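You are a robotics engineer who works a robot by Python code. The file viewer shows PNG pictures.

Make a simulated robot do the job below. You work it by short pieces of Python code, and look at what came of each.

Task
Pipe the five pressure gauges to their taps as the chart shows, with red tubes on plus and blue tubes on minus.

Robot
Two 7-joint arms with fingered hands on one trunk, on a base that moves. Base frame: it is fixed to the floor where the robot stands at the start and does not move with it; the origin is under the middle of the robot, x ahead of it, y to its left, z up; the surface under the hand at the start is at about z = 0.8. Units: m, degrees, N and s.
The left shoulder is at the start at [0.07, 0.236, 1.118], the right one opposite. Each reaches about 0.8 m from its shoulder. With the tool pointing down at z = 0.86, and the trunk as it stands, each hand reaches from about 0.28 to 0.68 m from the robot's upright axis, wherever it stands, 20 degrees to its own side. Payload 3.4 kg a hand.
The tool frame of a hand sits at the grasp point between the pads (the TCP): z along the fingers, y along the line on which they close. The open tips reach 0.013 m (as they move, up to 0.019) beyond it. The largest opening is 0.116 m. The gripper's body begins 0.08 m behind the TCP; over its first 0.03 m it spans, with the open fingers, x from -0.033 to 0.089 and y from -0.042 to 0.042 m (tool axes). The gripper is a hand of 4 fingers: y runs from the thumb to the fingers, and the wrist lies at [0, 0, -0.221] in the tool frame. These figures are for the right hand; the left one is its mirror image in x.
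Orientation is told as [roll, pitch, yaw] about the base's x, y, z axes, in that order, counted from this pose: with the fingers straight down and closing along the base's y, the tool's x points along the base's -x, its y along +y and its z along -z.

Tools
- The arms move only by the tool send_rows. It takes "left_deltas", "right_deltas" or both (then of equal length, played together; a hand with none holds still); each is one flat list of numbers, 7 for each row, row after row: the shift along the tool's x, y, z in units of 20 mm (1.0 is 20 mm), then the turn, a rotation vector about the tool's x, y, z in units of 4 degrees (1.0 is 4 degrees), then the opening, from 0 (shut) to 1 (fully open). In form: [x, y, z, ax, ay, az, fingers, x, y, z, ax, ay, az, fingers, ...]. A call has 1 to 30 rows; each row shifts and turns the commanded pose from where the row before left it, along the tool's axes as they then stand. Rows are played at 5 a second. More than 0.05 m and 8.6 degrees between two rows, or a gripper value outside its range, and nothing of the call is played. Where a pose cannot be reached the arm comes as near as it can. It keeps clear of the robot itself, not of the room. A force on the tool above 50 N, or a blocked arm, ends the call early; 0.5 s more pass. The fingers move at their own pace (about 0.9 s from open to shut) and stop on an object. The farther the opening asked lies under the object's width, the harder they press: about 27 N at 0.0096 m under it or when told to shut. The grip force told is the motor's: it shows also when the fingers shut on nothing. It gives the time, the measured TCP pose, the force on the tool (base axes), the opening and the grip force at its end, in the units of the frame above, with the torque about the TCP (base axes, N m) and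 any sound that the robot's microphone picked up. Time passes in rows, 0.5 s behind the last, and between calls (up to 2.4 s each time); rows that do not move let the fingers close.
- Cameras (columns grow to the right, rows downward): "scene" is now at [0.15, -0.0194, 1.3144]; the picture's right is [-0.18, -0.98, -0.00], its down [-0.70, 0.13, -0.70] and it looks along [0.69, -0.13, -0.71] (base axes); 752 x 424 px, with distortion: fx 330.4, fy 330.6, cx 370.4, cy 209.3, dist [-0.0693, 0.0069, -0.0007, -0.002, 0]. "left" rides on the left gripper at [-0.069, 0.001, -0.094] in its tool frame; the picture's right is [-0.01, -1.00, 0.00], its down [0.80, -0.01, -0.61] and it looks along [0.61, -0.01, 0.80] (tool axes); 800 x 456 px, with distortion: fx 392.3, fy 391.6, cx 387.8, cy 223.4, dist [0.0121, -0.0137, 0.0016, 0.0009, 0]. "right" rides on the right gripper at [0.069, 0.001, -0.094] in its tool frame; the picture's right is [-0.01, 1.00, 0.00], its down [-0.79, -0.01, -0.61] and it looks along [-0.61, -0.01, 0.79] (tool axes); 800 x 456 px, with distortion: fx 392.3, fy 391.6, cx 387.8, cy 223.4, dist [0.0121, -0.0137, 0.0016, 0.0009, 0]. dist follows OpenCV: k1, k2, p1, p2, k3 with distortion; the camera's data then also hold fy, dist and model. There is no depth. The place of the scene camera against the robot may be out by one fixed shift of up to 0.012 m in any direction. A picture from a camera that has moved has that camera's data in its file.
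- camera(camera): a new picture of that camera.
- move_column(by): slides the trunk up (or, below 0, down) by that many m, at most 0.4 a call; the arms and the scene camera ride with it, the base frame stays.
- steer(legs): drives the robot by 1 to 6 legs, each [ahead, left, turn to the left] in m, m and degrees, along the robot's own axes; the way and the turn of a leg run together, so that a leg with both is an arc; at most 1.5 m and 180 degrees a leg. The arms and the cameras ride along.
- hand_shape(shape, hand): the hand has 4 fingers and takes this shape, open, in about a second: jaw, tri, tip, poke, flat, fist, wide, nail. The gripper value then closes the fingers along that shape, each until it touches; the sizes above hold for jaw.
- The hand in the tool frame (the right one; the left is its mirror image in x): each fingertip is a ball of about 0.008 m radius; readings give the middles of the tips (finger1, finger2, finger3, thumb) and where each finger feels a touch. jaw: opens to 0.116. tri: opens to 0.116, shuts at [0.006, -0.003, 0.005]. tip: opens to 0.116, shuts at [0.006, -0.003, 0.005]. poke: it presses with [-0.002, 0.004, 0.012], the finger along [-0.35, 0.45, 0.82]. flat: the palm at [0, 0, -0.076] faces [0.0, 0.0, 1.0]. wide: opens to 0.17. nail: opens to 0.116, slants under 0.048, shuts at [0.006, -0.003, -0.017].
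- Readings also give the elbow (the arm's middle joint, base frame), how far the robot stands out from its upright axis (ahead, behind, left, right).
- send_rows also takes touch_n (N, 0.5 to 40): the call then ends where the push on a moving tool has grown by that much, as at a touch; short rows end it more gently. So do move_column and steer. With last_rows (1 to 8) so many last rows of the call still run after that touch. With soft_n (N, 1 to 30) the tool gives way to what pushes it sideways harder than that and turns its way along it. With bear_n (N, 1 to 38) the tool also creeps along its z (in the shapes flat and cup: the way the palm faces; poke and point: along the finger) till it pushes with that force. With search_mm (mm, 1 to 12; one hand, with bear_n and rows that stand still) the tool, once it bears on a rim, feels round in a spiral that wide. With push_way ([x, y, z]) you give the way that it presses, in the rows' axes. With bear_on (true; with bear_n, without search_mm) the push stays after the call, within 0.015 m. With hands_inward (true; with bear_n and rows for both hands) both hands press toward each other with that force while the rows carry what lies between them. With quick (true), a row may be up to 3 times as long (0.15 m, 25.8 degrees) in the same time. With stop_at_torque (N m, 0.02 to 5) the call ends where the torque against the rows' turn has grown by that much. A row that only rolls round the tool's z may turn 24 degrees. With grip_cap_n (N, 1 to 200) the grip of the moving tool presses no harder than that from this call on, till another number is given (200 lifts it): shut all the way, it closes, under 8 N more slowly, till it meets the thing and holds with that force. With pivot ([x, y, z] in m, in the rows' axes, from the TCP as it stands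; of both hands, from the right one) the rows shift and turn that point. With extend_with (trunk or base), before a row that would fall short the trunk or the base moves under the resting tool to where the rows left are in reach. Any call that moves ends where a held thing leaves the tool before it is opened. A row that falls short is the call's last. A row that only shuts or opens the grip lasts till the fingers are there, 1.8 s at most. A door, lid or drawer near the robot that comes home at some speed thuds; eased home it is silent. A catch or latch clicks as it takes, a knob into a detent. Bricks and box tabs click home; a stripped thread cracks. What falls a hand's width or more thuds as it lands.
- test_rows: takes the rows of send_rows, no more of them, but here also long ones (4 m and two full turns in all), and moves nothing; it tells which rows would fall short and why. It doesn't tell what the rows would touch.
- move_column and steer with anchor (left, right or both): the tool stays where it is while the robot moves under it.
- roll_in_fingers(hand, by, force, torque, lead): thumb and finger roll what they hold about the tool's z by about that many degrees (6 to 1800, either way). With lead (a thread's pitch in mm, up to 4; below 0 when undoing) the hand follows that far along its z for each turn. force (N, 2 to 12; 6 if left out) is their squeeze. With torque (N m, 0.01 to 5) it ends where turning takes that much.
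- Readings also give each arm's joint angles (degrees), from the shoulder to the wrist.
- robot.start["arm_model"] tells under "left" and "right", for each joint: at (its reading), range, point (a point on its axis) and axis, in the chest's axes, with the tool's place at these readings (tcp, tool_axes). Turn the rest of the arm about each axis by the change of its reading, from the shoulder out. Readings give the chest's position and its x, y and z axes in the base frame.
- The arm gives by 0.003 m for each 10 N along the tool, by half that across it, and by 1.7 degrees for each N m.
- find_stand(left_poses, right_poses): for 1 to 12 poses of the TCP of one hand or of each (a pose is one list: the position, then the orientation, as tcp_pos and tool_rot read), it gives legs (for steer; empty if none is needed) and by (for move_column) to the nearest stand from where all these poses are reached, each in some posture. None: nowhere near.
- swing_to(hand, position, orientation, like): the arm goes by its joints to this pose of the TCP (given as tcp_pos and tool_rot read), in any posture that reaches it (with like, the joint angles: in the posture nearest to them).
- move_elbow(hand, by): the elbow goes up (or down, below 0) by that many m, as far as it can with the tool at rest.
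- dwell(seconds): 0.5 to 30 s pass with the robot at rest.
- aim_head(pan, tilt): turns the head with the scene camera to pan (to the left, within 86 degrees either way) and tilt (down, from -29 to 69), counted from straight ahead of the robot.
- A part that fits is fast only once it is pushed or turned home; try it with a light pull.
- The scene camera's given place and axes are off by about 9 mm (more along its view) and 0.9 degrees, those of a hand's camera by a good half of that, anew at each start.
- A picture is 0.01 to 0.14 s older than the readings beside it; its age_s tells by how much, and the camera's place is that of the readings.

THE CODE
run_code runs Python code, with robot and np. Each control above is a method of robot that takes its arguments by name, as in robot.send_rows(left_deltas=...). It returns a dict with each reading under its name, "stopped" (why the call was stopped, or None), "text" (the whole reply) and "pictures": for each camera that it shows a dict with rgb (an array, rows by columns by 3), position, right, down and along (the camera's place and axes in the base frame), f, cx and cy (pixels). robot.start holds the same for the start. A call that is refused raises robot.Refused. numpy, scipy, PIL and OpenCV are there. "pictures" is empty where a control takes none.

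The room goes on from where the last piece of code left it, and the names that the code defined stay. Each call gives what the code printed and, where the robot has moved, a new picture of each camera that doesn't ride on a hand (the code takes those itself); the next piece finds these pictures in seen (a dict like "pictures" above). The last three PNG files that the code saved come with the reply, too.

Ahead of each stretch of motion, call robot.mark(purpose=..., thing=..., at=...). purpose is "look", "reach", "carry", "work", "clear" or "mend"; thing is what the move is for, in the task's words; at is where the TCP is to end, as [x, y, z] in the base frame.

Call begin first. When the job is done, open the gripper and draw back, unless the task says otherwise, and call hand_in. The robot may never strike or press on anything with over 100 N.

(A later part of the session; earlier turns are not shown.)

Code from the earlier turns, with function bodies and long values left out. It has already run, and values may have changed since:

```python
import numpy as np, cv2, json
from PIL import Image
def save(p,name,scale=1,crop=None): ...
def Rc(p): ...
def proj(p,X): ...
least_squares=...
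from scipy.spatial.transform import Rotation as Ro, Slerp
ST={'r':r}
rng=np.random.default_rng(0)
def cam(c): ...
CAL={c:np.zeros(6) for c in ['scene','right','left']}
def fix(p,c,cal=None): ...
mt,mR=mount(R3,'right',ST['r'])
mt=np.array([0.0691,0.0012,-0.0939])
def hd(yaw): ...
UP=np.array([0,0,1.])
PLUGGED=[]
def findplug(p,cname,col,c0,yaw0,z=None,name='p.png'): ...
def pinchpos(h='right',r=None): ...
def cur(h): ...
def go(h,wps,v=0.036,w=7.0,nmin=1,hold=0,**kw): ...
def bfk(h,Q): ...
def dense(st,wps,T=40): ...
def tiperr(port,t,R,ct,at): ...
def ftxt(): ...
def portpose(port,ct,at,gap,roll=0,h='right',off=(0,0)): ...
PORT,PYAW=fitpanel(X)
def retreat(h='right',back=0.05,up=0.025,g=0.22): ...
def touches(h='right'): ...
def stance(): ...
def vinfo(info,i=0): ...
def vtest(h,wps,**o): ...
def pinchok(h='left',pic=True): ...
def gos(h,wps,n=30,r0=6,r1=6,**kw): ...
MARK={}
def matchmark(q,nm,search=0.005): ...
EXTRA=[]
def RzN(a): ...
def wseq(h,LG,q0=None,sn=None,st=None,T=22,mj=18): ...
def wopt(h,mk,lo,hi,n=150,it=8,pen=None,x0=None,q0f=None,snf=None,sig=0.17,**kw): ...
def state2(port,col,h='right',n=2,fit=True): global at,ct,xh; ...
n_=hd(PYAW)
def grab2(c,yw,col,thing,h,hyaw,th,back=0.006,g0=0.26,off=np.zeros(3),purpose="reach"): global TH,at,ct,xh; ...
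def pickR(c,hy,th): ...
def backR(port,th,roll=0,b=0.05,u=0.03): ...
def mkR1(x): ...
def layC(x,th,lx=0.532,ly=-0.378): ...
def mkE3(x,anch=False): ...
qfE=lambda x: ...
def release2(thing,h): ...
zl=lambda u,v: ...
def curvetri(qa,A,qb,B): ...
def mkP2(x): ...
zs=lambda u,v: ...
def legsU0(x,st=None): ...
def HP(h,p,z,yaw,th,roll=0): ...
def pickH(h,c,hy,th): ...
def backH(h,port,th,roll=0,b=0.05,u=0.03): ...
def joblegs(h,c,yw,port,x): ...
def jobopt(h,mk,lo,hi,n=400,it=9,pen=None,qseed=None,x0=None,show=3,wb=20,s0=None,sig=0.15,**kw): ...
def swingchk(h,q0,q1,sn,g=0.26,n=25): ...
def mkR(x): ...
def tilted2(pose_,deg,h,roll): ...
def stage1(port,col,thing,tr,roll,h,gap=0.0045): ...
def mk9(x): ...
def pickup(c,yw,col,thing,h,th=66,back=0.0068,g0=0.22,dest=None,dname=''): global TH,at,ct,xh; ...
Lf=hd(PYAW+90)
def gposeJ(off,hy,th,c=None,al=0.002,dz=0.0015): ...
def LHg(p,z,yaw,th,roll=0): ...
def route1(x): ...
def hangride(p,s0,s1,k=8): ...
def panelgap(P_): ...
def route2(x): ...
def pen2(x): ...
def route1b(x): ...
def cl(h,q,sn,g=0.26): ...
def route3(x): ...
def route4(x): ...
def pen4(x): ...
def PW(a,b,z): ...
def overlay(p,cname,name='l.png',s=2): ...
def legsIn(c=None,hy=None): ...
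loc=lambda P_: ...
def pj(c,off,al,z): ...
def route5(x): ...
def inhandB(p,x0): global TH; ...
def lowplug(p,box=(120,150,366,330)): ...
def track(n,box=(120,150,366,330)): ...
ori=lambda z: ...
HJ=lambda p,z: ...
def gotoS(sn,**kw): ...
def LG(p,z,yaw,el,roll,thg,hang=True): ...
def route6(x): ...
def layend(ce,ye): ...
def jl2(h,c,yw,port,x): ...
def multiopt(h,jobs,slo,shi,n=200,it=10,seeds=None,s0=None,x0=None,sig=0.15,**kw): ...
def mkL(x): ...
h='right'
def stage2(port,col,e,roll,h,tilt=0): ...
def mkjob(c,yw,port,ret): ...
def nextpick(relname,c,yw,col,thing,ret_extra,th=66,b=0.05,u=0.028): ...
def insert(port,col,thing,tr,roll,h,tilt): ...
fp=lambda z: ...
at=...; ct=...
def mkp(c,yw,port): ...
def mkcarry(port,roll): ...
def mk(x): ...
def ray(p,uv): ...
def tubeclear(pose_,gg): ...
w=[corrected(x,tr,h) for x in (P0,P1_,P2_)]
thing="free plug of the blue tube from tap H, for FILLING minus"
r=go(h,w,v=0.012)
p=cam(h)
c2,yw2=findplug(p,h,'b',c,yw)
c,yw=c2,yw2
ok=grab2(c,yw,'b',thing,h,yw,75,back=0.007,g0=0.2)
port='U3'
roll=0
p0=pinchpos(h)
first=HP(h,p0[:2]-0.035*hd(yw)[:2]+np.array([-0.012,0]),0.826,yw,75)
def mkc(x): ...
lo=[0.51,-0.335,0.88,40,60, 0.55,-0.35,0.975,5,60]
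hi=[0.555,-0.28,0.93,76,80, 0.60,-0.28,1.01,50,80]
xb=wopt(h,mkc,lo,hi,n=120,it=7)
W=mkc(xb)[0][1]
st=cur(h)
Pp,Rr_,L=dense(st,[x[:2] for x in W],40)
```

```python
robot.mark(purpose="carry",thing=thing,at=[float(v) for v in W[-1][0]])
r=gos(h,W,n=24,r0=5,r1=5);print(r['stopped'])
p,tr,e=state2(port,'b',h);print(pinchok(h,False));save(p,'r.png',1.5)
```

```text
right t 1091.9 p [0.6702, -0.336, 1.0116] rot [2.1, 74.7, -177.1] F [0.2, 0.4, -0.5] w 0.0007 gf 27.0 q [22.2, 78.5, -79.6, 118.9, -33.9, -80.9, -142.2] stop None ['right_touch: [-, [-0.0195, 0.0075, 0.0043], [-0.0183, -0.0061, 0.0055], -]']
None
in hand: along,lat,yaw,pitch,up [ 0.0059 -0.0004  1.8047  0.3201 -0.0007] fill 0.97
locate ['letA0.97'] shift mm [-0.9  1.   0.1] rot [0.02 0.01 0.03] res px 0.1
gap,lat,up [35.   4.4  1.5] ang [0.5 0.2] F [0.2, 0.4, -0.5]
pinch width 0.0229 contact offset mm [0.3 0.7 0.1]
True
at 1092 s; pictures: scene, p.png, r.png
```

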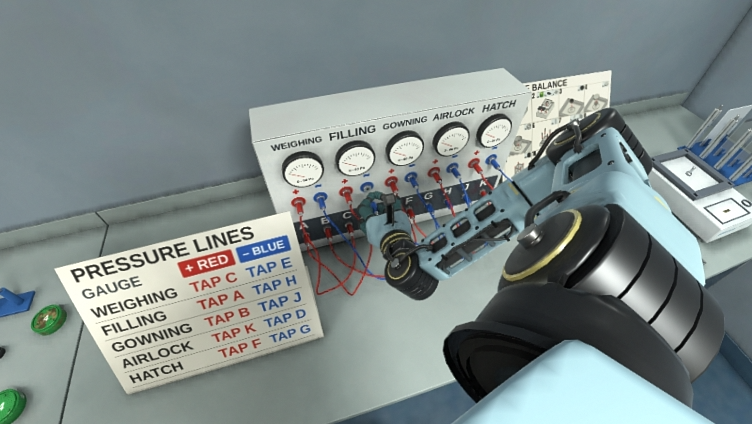

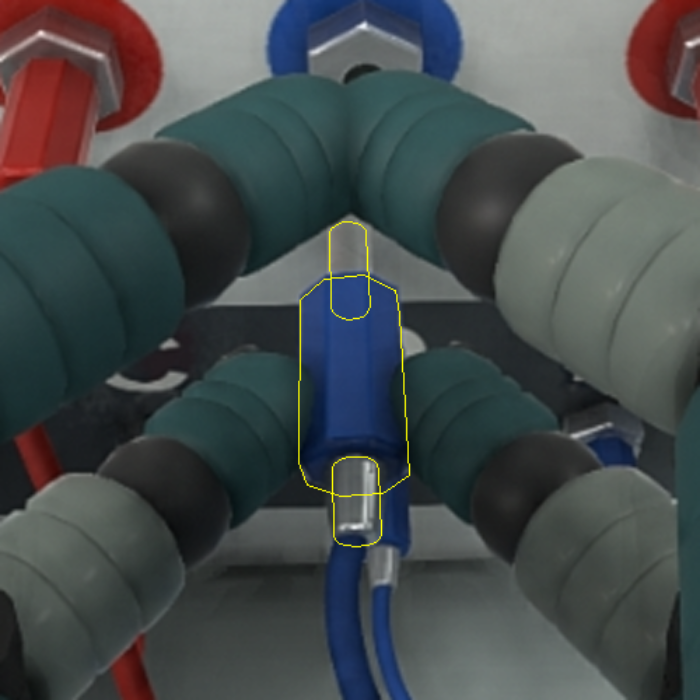

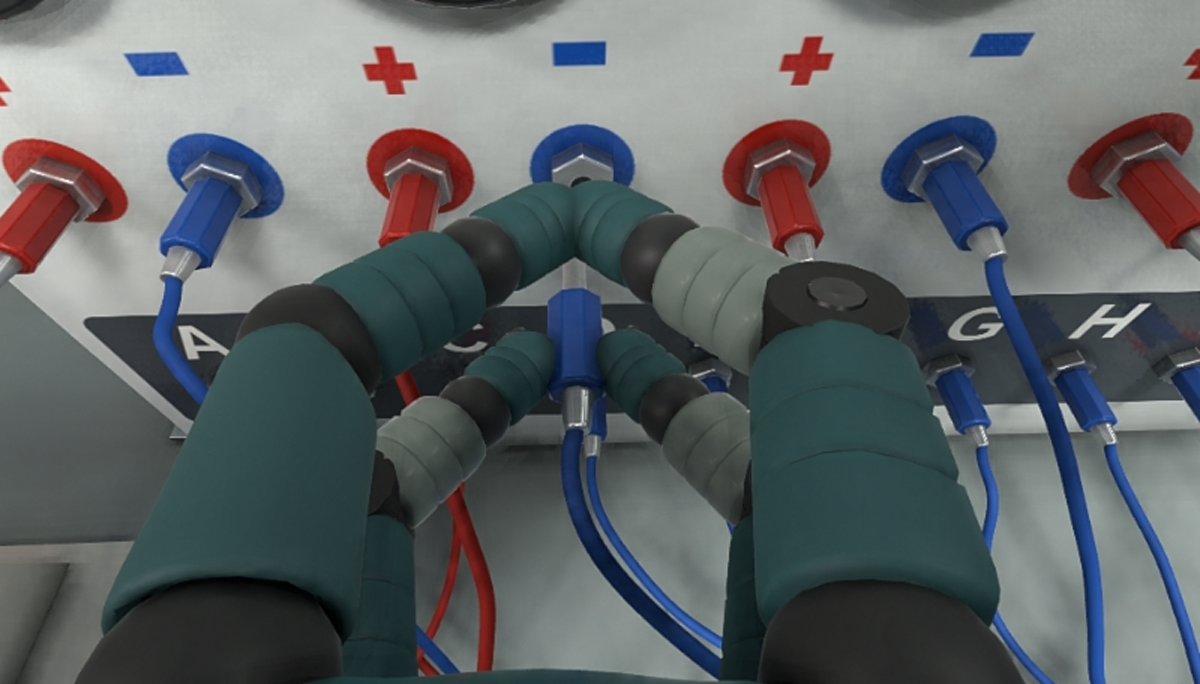

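```python
print({k:(type(v),) for k,v in MARK.items()},EXTRA)
q=fix(p,h)
im=cv2.resize(p['rgb'],None,fx=2,fy=2,interpolation=cv2.INTER_CUBIC).copy()
for k,v in PORT.items():
    u=proj(q,v)[0]
    if 0<u[0]<800 and 0<u[1]<456: cv2.circle(im,(int(u[0]*2+.5),int(u[1]*2+.5)),3,(255,255,0),-1)
Image.fromarray(im[:500,300:1300]).save('z.png')
```

```text
{'letA': (<class 'tuple'>,)} []
at 1092 s; pictures: z.png
```

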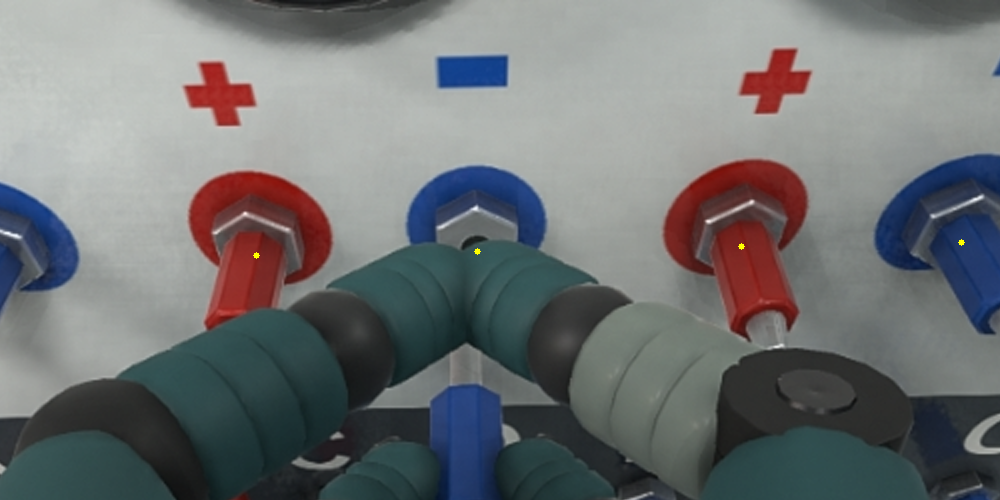

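```python
ps=[cam(h) for i in range(6)];pa=dict(ps[-1]);pa['rgb']=np.mean([q_['rgb'] for q_ in ps],0).round().astype(np.uint8)
cA,dA,TA,resA=MARK['letA'];print(cA,dA,TA.shape,resA)
q=fix(pa,h)
def rect(q,C,wu,hz,res):
    us=(wu/2-np.arange(wu)-.5)*res;zs=(hz/2-np.arange(hz)-.5)*res
    m=proj(q,(C+us[None,:,None]*hd(PYAW+90)+zs[:,None,None]*UP).reshape(-1,3)).reshape(hz,wu,2).astype(np.float32)
    return cv2.remap(q['rgb'],m[...,0],m[...,1],cv2.INTER_CUBIC,borderMode=cv2.BORDER_REPLICATE)
im=rect(q,PORT['U3']+n_*dA+UP*0.012,1400,400,0.0002)
for k in ('U1','U2','U3','U4','U5'):
    d=PORT[k]-PORT['U3'];cv2.circle(im,(int(700-d@Lf/0.0002),int(200+(0.012-d[2])/0.0002)),3,(255,255,0),-1)
Image.fromarray(im).save('z.png')
im=rect(q,PORT['U3'],600,600,0.00005);cv2.circle(im,(300,300),3,(255,255,0),-1);Image.fromarray(im).save('z2.png')
print({k:(PORT[k]).round(4).tolist() for k in PORT if k[0]=='U'})
```

```text
[ 0.7286 -0.1736  0.9078] 0.0075 (109, 95) 0.0002
{'U0': [0.7287, -0.1761, 0.9901], 'U1': [0.7307, -0.226, 0.9901], 'U2': [0.7331, -0.286, 0.9901], 'U3': [0.7352, -0.3359, 0.9901], 'U4': [0.7376, -0.3959, 0.9901], 'U5': [0.7396, -0.4458, 0.9901], 'U6': [0.742, -0.5058, 0.9901], 'U7': [0.744, -0.5558, 0.9901], 'U8': [0.7465, -0.6157, 0.9901], 'U9': [0.7485, -0.6657, 0.9901]}
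at 1092 s; pictures: z.png, z2.png
```

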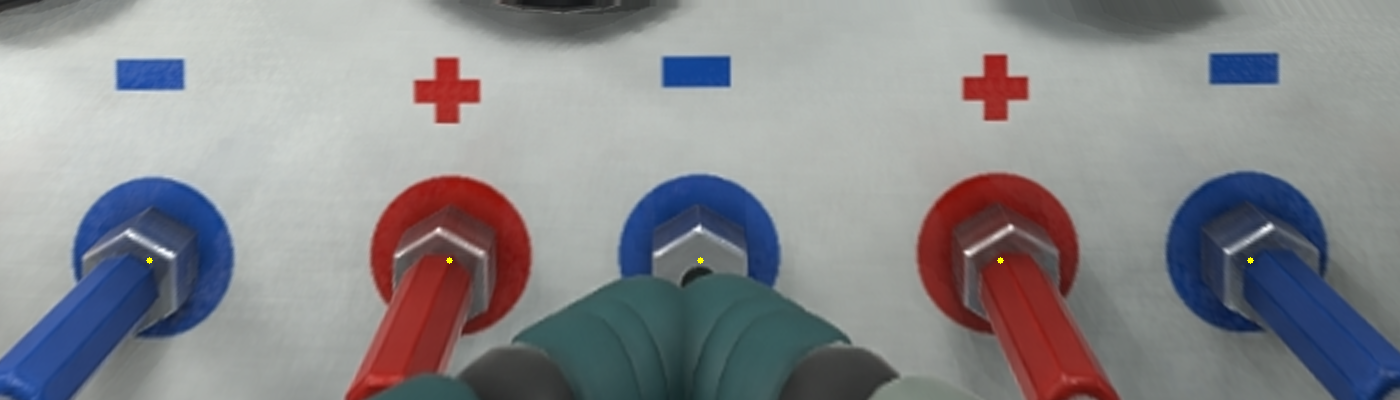

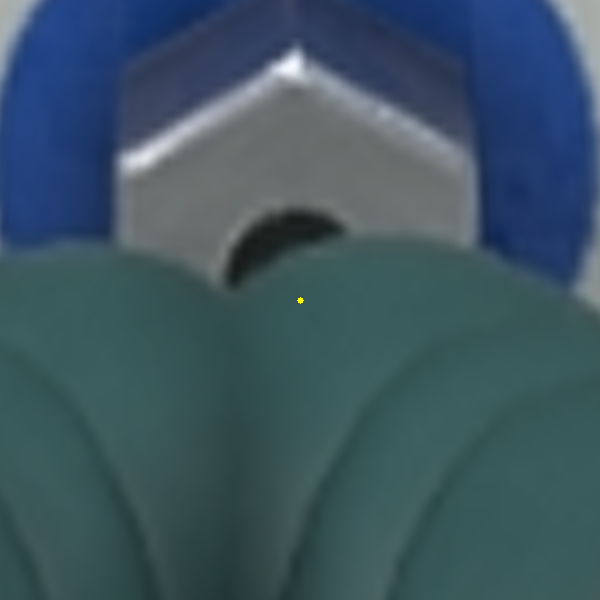

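```python
C0=PORT['U3']+n_*dA+UP*0.012
ringpx={'U1':(153.5,257),'U2':(451,255),'U3':(699,254),'U4':(998,252),'U5':(1247,251)}
Uo=[proj(q,C0+(700-u-.5)*0.0002*Lf+(200-v-.5)*0.0002*UP)[0] for u,v in ringpx.values()];Xo=[PORT[k]+n_*dA for k in ringpx]
for rep in range(3):
    Uo.append(proj(q,PORT['U3']+(300-296)*0.00005*Lf+(300-281)*0.00005*UP)[0]);Xo.append(PORT['U3'])
o=matchmark(q,'letA');Uo.append(o[0]);Xo.append(o[1])
Uo=np.array(Uo);Xo=np.array(Xo)
Rt=Rc(pa)@mR.T;t=pa['position']-Rt@mt
def qq(x):
    q_=dict(q);D=Ro.from_rotvec(x[3:]*0.002).as_matrix();q_['position']=t+x[:3]*0.0012+D@(q['position']-t);q_['right'],q_['down'],q_['along']=(D@Rc(q)).T;return q_
s=least_squares(lambda x:np.r_[((proj(qq(x),Xo)-Uo)/0.4).ravel(),x],np.zeros(6));x=s.x
print('shift',x[:3]*1.2,'rot',np.degrees(x[3:]*.002),'res px',(s.fun[:-6]*.4).round(1))
q1=qq(x)
for k,dz in (('U1',0.0365),('U2',0.033),('U3',0.0365),('U4',0.033),('U5',0.0365)):
    cm=PORT[k]+UP*dz;T=cv2.cvtColor(rect(q1,cm+n_*dA,100,84 if k in('U2','U4') else 60,0.0002),cv2.COLOR_RGB2GRAY).astype(np.float32)
    MARK['s'+k]=(cm,dA,T,0.0002)
Image.fromarray(np.hstack([cv2.copyMakeBorder(MARK['s'+k][2].astype(np.uint8),0,84-MARK['s'+k][2].shape[0],0,4,cv2.BORDER_CONSTANT) for k in ringpx])).save('z.png')
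p,tr,e=state2(port,'b',h)
print(tiperr(port,t+x[:3]*0.0012,Ro.from_rotvec(x[3:]*0.002).as_matrix()@Rt,ct,at))
# idle tips at the seated pose
ps_=portpose(port,ct,at,-0.0133,0,h);ft=np.array(ST['r'][h+'_fingertips'])
for f_ in ft:
    d=ps_[0]+ps_[1]@f_-PORT[port];print('tip: to panel mm',round((dA-d@n_-0.008)*1000,1),'up',round(d[2]*1000,1))
```

```text
shift [-0.9002 -0.3242 -0.2292] rot [0.3426 0.0837 0.0983] res px [-0.1 -0.1  0.   0.1  0.1  0.1 -0.3  0.3 -0.3  0.2  0.3 -0.2  0.3 -0.2  0.3 -0.2 -0.5  0.1]
in hand: along,lat,yaw,pitch,up [ 0.0059 -0.0004  1.7343  0.338  -0.0007] fill 0.97
locate ['letA0.97', 'sU11.0', 'sU21.0', 'sU31.0', 'sU41.0', 'sU51.0'] shift mm [-1.  -0.2 -0.2] rot [0.32 0.06 0.05] res px 0.5
gap,lat,up [35.1  3.4  1.2] ang [0.5 0.1] F [0.2, 0.4, -0.5]
(array([35.0226,  3.2645,  1.1317]), array([0.5018, 0.1227]))
tip: to panel mm 8.8 up 38.2
tip: to panel mm 18.8 up 0.9
tip: to panel mm 18.1 up 0.3
tip: to panel mm 9.3 up 37.4
at 1092 s; pictures: z.png, p.png
```

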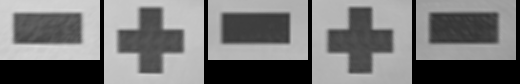

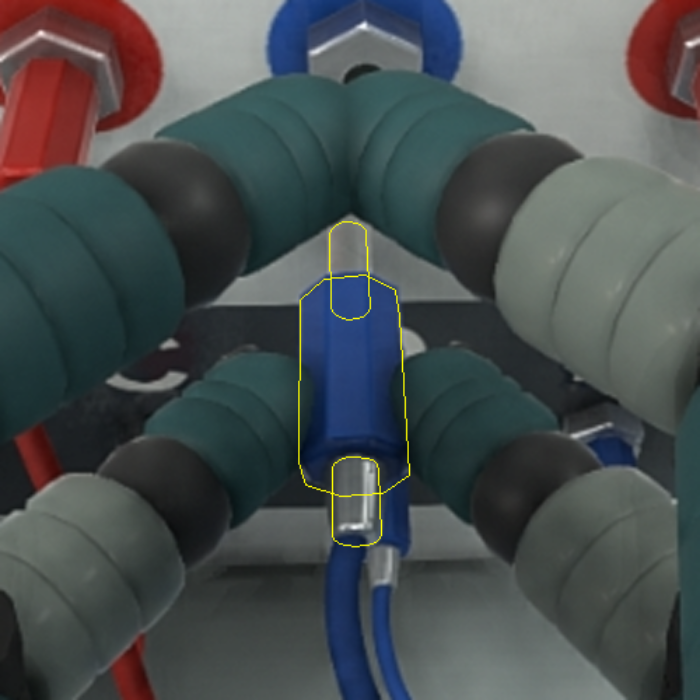

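```python
ok=insert(port,'b',thing,tr,0,h,0);print(ok);save(cam(h),'r.png',1.5)
```

```text
right t 1093.2 p [0.6999, -0.3396, 1.0094] rot [2.3, 74.6, -177.3] F [-0.5, -0.4, -0.1] w 0.0007 gf 27.3 q [24.0, 78.0, -77.9, 114.4, -31.7, -76.3, -142.6] stop None ['right_touch: [-, [-0.0188, 0.0058, 0.0051], [-0.0182, -0.0056, 0.0053], -]']
in hand: along,lat,yaw,pitch,up [ 0.0061 -0.0003  1.4981  0.3533 -0.0007] fill 0.97
locate ['letA0.98', 'sU10.99', 'sU21.0', 'sU30.99', 'sU41.0', 'sU50.99'] shift mm [-0.4  0.2  0.6] rot [0.28 0.08 0.05] res px 0.55
gap,lat,up [ 5.3 -0.9 -0.2] ang [-0.3  0.1] F [-0.5, -0.4, -0.1]
right t 1094.7 p [0.7091, -0.3374, 1.0095] rot [2.2, 74.5, -177.3] F [-3.2, -0.7, -1.8] w 0.0007 gf 26.7 q [24.7, 77.6, -77.3, 112.8, -31.0, -74.6, -143.0] stop None ['right_touch: [-, [-0.0188, 0.0063, 0.0057], [-0.0178, -0.0057, 0.006], -]']
in hand: along,lat,yaw,pitch,up [ 0.0057 -0.0003  1.5744  0.3599 -0.0007] fill 0.96
locate ['letA0.98', 'sU10.99', 'sU20.99', 'sU30.99', 'sU40.99', 'sU50.99'] shift mm [-0.9  0.1  0.3] rot [0.27 0.03 0.04] res px 0.45
gap,lat,up [-3.2  0.1 -0.6] ang [-0.1 -0. ] F [-3.2, -0.7, -1.8]
right t 1095.6 p [0.7119, -0.3384, 1.0089] rot [2.3, 74.5, -177.3] F [-3.4, 0.4, -2.2] w 0.0007 gf 27.1 q [25.0, 77.5, -77.1, 112.2, -30.7, -73.9, -143.2] stop None ['right_touch: [-, [-0.0188, 0.007, 0.0045], [-0.0182, -0.0052, 0.0053], -]']
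in hand: along,lat,yaw,pitch,up [ 0.0056 -0.0003  1.628   0.366  -0.0007] fill 0.97
locate ['letA0.97', 'sU10.99', 'sU20.99', 'sU30.99', 'sU41.0', 'sU50.99'] shift mm [-1.2  1.1  0.5] rot [0.35 0.06 0.02] res px 0.25
gap,lat,up [-7.2  0.  -0.4] ang [-0.  0.] F [-3.4, 0.4, -2.2]
right t 1097.3 p [0.7195, -0.3368, 1.009] rot [1.2, 74.3, -178.4] F [-13.5, -1.8, -1.9] w 0.0008 gf 27.3 q [25.7, 76.8, -76.5, 110.4, -29.8, -72.1, -143.5] stop None ['right_touch: [-, [-0.0189, 0.0069, 0.0047], [-0.0178, -0.0058, 0.0045], -]']
['heard: snap']
body to nut mm -0.4 fill 0.97 F [-13.5, -1.8, -1.9] T [-0.04, 0.3, -0.01]
right t 1098.6 p [0.7191, -0.3376, 1.0087] rot [1.0, 74.7, -178.5] F [1.0, 0.0, -1.5] w 0.0007 gf 26.9 q [25.1, 77.2, -76.7, 111.1, -30.9, -73.1, -142.8] stop None ['right_touch: [-, [-0.0187, 0.0075, 0.0053], [-0.0181, -0.0063, 0.0046], -]']
[]
body to nut mm -0.2 fill 0.96 F [1.0, 0.0, -1.5] T [-0.01, 0.02, 0.01]
right t 1099.5 p [0.7188, -0.3376, 1.0085] rot [1.1, 75.0, -178.5] F [4.3, 0.3, -0.9] w 0.0007 gf 27.1 q [25.0, 77.0, -76.7, 111.2, -31.1, -73.6, -142.8] stop None ['right_touch: [-, [-0.0193, 0.0069, 0.0048], [-0.0178, -0.0057, 0.005], -]']
[]
body to nut mm 0.0 fill 0.97 F [4.3, 0.3, -0.9] T [-0.03, -0.06, 0.0]
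OK U3
True
at 1099 s; pictures: scene, p.png, r.png
```

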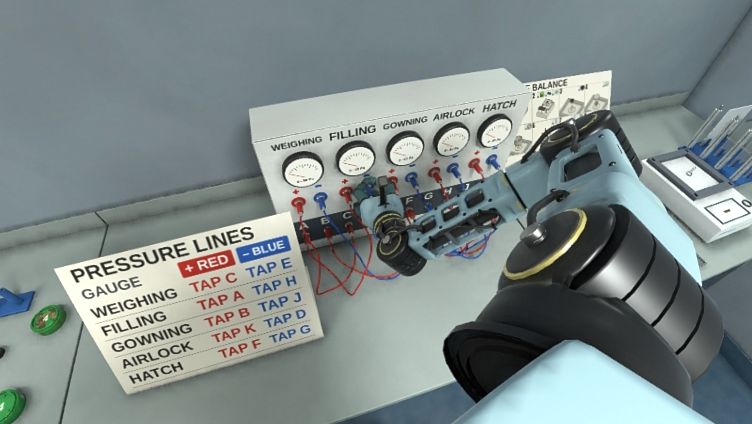

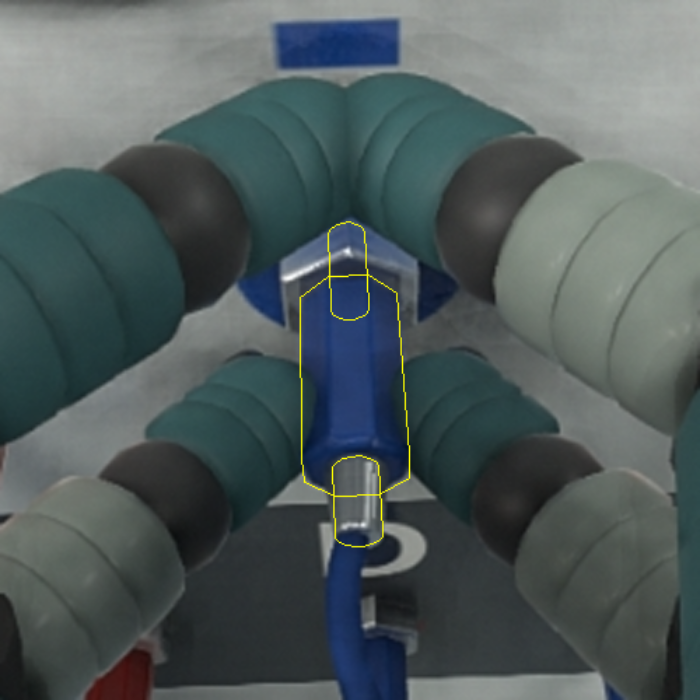

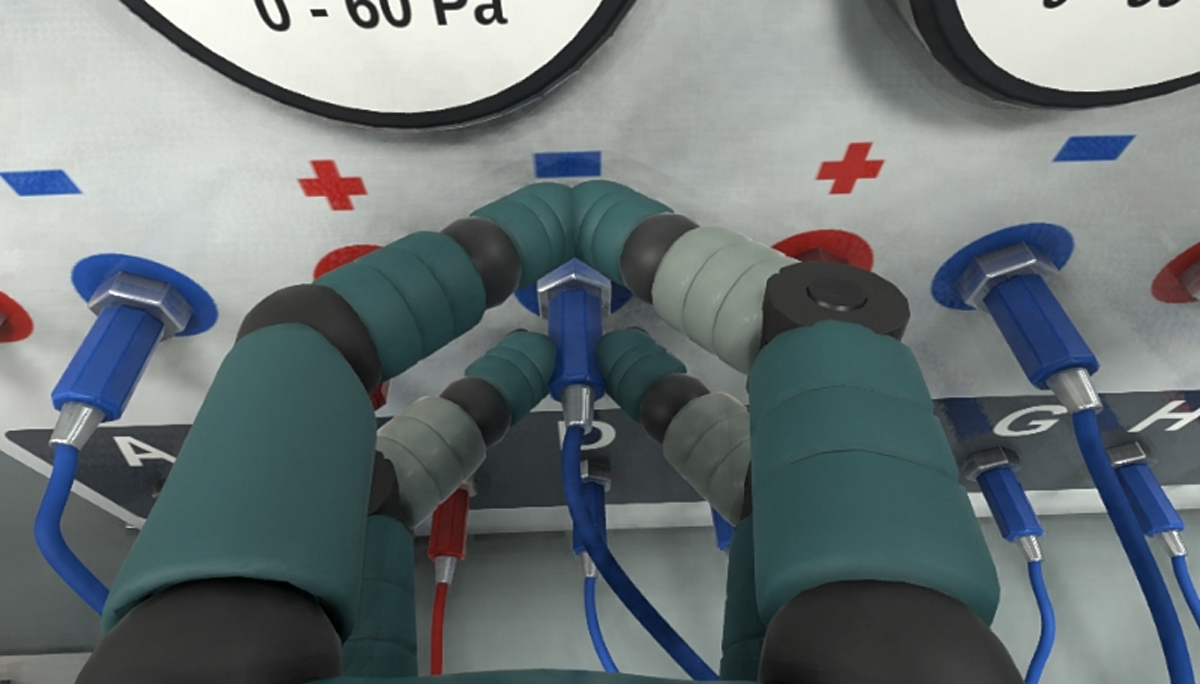

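```python
print(len(PLUGGED),sorted(PLUGGED))
rt=retreat(h,0.05,0.028)
print([x[0] for x in rt],cam('scene')['position'],stance(),ST['r'][h+'_elbow'] if h+'_elbow' in ST['r'] else [k for k in ST['r'] if 'elbow' in k])
def mke(x):
    return [('rows',[rt[0][:2],rt[1][:2],HP(h,x[:2],x[2],x[3],x[4]),HP(h,x[5:7],x[7],x[8],x[9])],{'g':0.3,'want':0.03,'skip':('panel','gauges')})]
lo=[0.53,-0.45,1.04,0,65, 0.36,-0.75,1.02,20,65];hi=[0.60,-0.33,1.10,30,85, 0.45,-0.60,1.12,55,90]
xe=wopt(h,mke,lo,hi,n=120,it=6)
WE=mke(xe)[0][1]
print(vtest(h,WE,g=0.3,skip=('panel','gauges')))
```

```text
20 ['A', 'B', 'C', 'D', 'E', 'F', 'G', 'H', 'J', 'K', 'U0', 'U1', 'U2', 'U3', 'U4', 'U5', 'U6', 'U7', 'U8', 'U9']
[array([ 0.701 , -0.3383,  1.0192]), array([ 0.6672, -0.3397,  1.0382])] [ 0.2043 -0.2103  1.5433] [ 0.0706 -0.2138  1.3514 35.    ] [0.4462, -0.5591, 1.2741]
score -3.8 x [0.589, -0.427, 1.04, 24.527, 78.488, 0.445, -0.615, 1.091, 23.305, 65.361]
  marg 14 err 0.0000 spd 14 len 11 [-6, 115, -121, 115, -92, -100, -86] {}
  marg 14 err 0.0000 spd 14 len 11 [-6, 115, -121, 115, -92, -100, -86] {}
13 ['every row is in reach']
True
at 1099 s; pictures: scene
```

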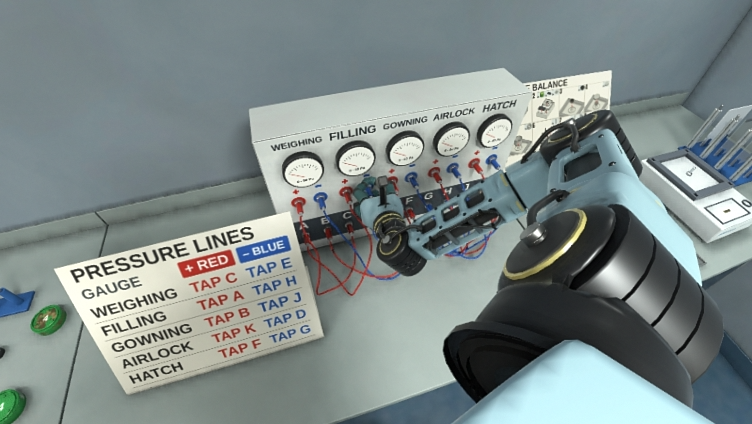

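```python
camp=np.array(cam('scene')['position']);tg=np.array([PORT['U9'],PORT['K'],[0.60,-0.66,0.81],[0.56,-0.5,0.81],[0.62,-0.68,0.92]])
def occl(Q):
    S=np.array(stance());D=RzN(np.array([S[3]]))[0];x,R,pl,_=bfk(h,Q);pw=pl@D.T+S[:3];xw=x@D.T+S[:3]
    pts=np.concatenate([pw[:,1:2]*(1-f)+pw[:,3:4]*f for f in (0.3,0.6,1)]+[pw[:,3:4]*(1-f)+pw[:,5:6]*f for f in (0.33,0.66,1)]+[xw[:,None]],1)
    d=tg-camp;d/=np.linalg.norm(d,axis=1)[:,None];v=pts-camp;al=v@d.T;return np.sqrt(np.maximum(0,(v**2).sum(-1)[...,None]-al**2)).min((1,2))
lo=np.array([0.50,-0.47,1.02,0,60, 0.33,-0.82,0.93,15,55]);hi=np.array([0.60,-0.30,1.09,40,85, 0.46,-0.58,1.08,70,85])
Xs=rng.uniform(lo,hi,(400,10))
for it in range(3):
    sc,info=wseq(h,[mke(x) for x in Xs]);oc=occl(info[0][4]);s2=sc-np.maximum(0,0.09-oc)*200;o=np.argsort(-s2)
    if it<2: el=Xs[o[:15]];Xs=np.vstack([el,np.clip(el[rng.integers(0,15,200)]+rng.normal(0,0.1,(200,10))*(hi-lo),lo,hi)])
for i in o[:4]: print(s2[i].round(1),oc[i].round(3),Xs[i].round(3));vinfo(info,i)
xe=Xs[o[0]];WE=mke(xe)[0][1];print(vtest(h,WE,g=0.3,skip=('panel','gauges')))
```

```text
-2.4 0.087 [ 0.593 -0.459  1.02  40.    78.662  0.439 -0.639  1.072 23.042 55.   ]
  marg 17 err 0.0000 spd 13 len 13 [-7, 118, -120, 113, -94, -89, -81] {}
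-2.9 0.085 [ 0.584 -0.441  1.021 39.348 78.802  0.43  -0.603  1.036 15.    60.785]
  marg 16 err 0.0000 spd 12 len 13 [-5, 108, -120, 119, -82, -95, -92] {}
-3.0 0.084 [ 0.576 -0.429  1.023 40.    82.977  0.421 -0.613  1.017 20.434 55.   ]
  marg 17 err 0.0000 spd 12 len 13 [-8, 107, -117, 114, -86, -89, -90] {}
-3.2 0.086 [ 0.576 -0.431  1.02  40.    76.932  0.418 -0.6    1.043 24.722 55.   ]
  marg 16 err 0.0000 spd 12 len 13 [-7, 113, -119, 118, -92, -89, -91] {}
  marg 17 err 0.0000 spd 13 len 13 [-7, 118, -120, 113, -94, -89, -81] {}
15 ['every row is in reach']
True
at 1099 s; pictures: scene
```

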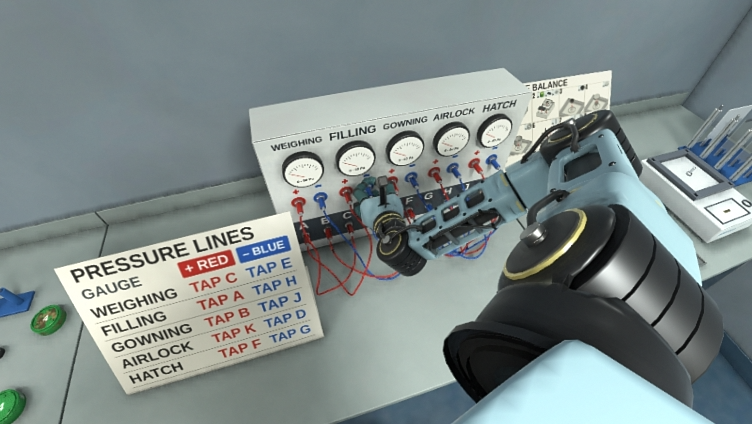

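```python
xe=np.array([0.582,-0.435,1.032,36,78, 0.43,-0.615,1.04,20,60])
WE=mke(xe)[0][1];assert vtest(h,WE,g=0.3,skip=('panel','gauges'))
release2(thing,h)
rt=retreat(h,0.05,0.028);WE=mke(xe)[0][1]
robot.mark(purpose="clear",thing=thing,at=[float(v) for v in WE[-1][0]])
r=go(h,[rt[0],rt[1],(*WE[2],0.4),(*WE[3],1.0)],v=0.024,w=5);print(r['stopped'])
def avg(cn,n=6):
    ps=[cam(cn) for i in range(n)];p=dict(ps[-1]);p['rgb']=np.mean([q_['rgb'] for q_ in ps],0).round().astype(np.uint8);return p
pr=avg('right');save(pr,'r.png',2);psn=avg('scene');save(psn,'s.png',2)
```

```text
marg 15 err 0.0000 spd 13 len 13 [-5, 108, -121, 114, -87, -94, -89] {}
15 ['every row is in reach']
right t 1100.6 p [0.7143, -0.3373, 1.009] rot [1.2, 74.8, -178.4] F [-0.2, -0.5, -0.1] w 0.0261 gf 0.0 q [24.8, 77.2, -76.8, 112.0, -31.1, -74.1, -142.9] stop None []
right t 1106.0 p [0.4332, -0.6099, 1.06] rot [0.8, 59.9, -159.3] F [-0.7, 0.6, -0.4] w 0.1159 gf 0.0 q [-3.9, 109.6, -122.7, 115.8, -87.9, -94.4, -90.9] stop None []
None
at 1106 s; pictures: scene, r.png, s.png
```

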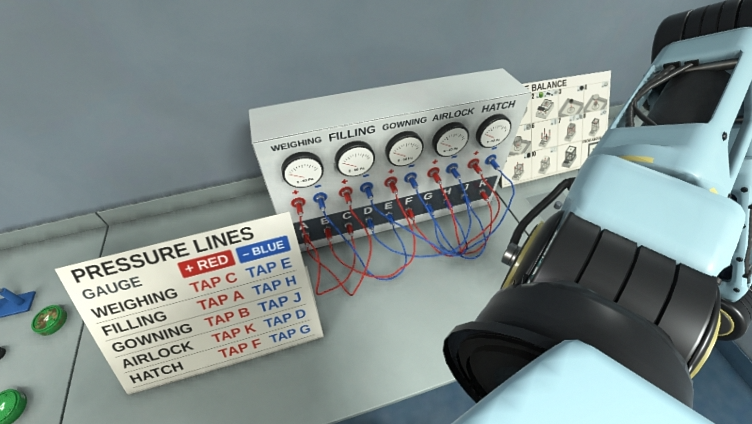

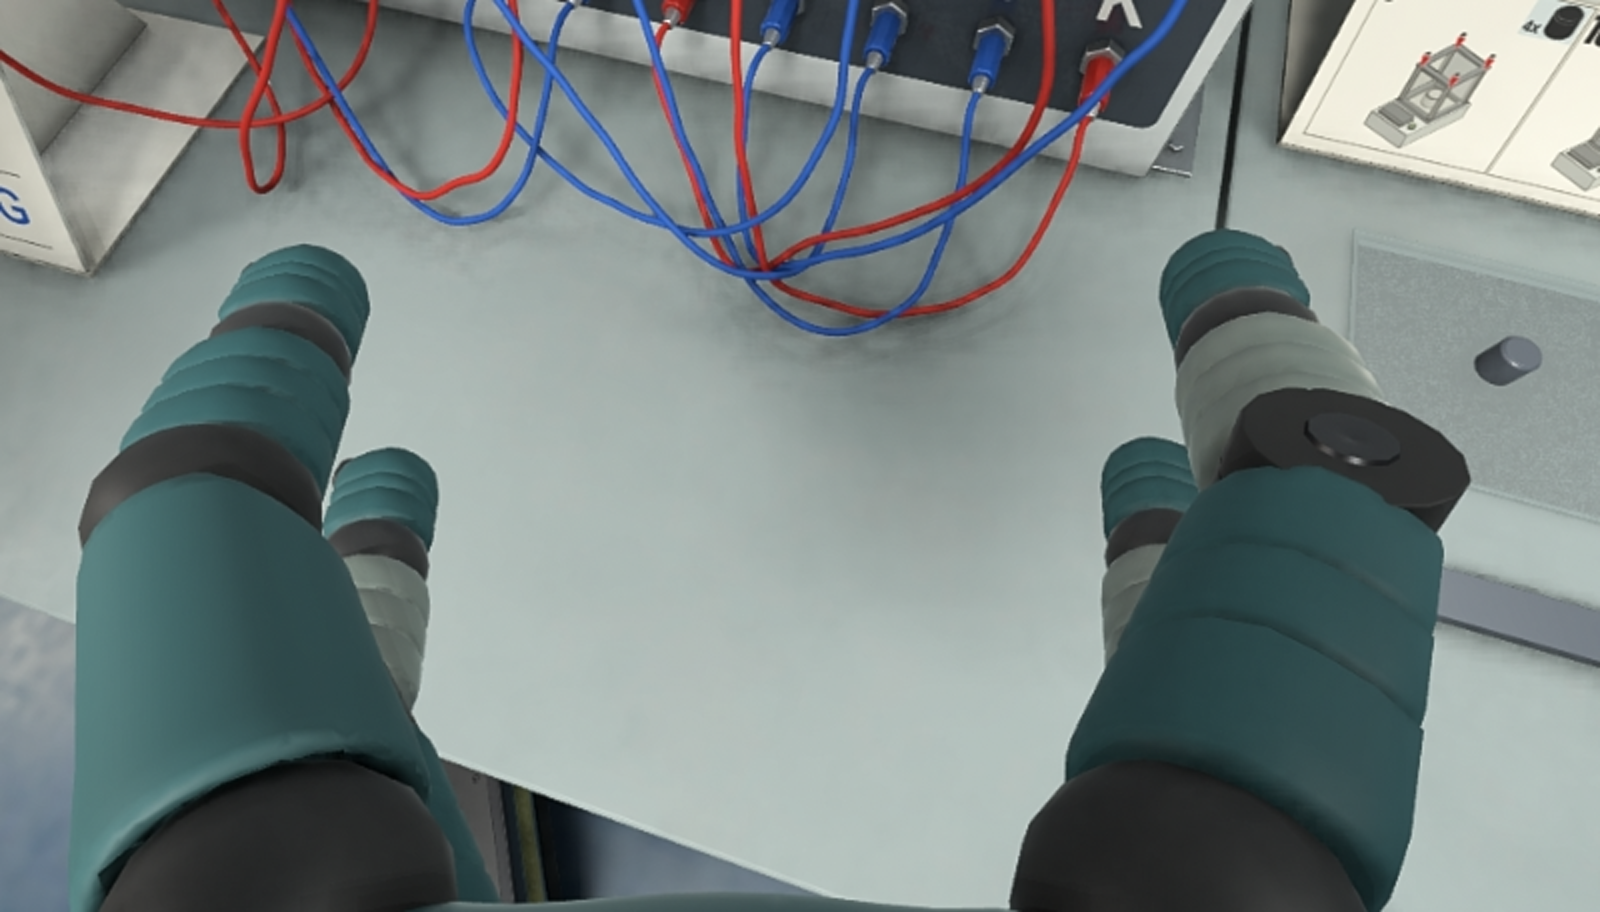

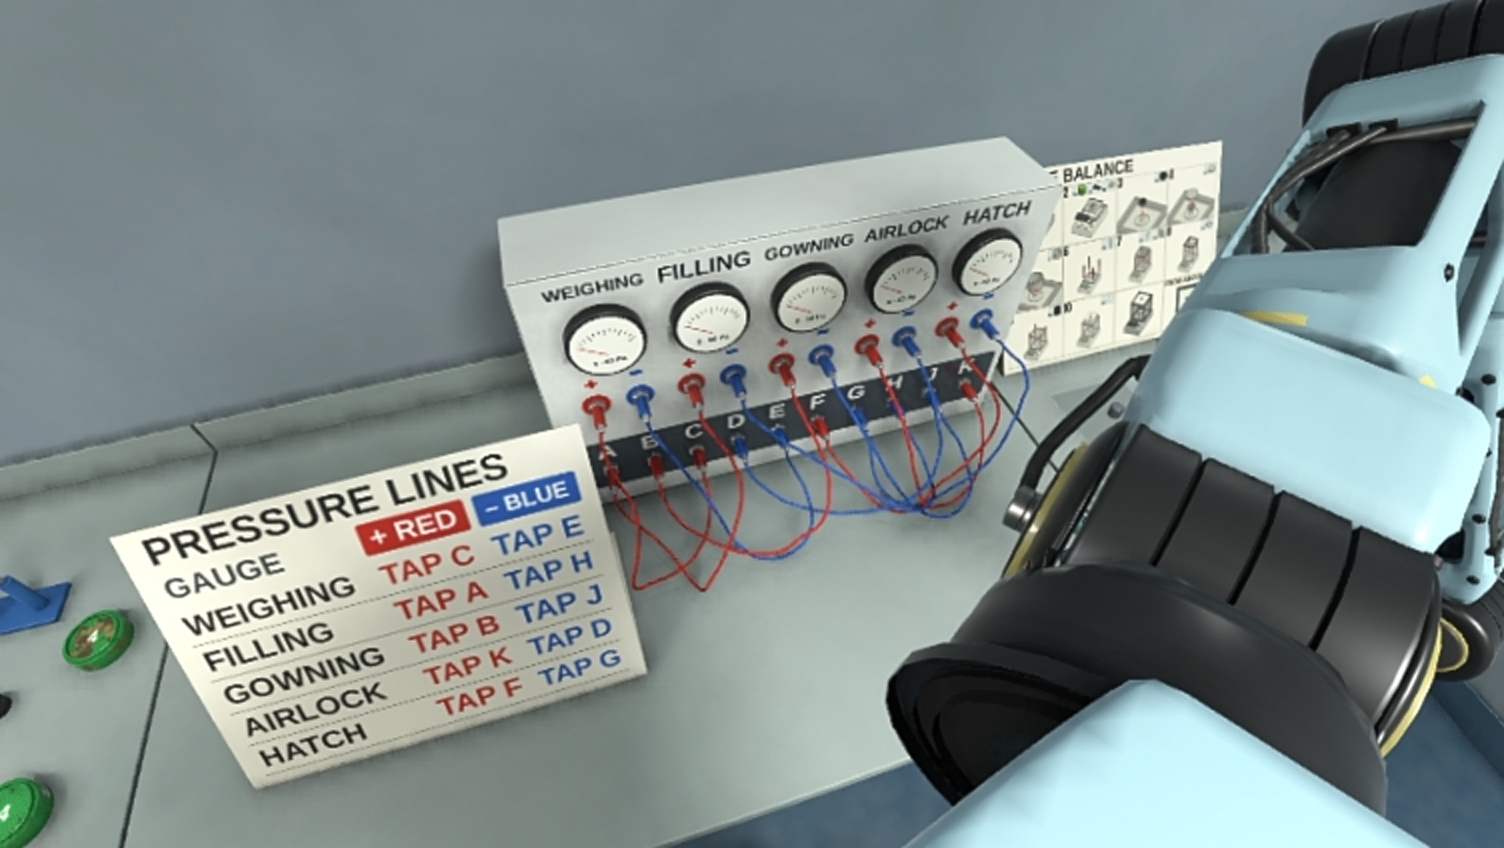

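```python
psn=avg('scene',12);save(psn,'z.png',6,(275,140,530,310))
pr=avg('right',8);save(pr,'z2.png',4,(210,0,620,190))
p0=robot.start['pictures']['scene'];q0=fix(p0,'scene') if 'scene' in CAL else p0;q1=fix(psn,'scene') if 'scene' in CAL else psn
def tv(q,x0=0.35,x1=0.9,y0=-0.35,y1=0.35,res=0.001):
    xs=x1-np.arange(int((x1-x0)/res))*res;ys=y1-np.arange(int((y1-y0)/res))*res
    G=np.stack(np.broadcast_arrays(xs[:,None],ys[None],0.7995),-1).reshape(-1,3);m=proj(q,G).reshape(len(xs),len(ys),2).astype(np.float32)
    return cv2.remap(q['rgb'],m[...,0],m[...,1],cv2.INTER_LINEAR)
Image.fromarray(np.hstack([tv(q0),tv(q1)])).save('t.png')
print({k:ST['r'][k] for k in ST['r'] if 'tcp_pos' in k or 'touch' in k or 'force' in k})
```

```text
{'left_tcp_pos': [0.1632, 0.2541, 0.9958], 'left_contact_force': [1.4, -0.2, -0.1], 'left_finger_force': 0.0, 'right_tcp_pos': [0.4332, -0.6099, 1.06], 'right_contact_force': [-0.7, 0.6, -0.4], 'right_finger_force': 0.0}
at 1106 s; pictures: z.png, z2.png, t.png
```

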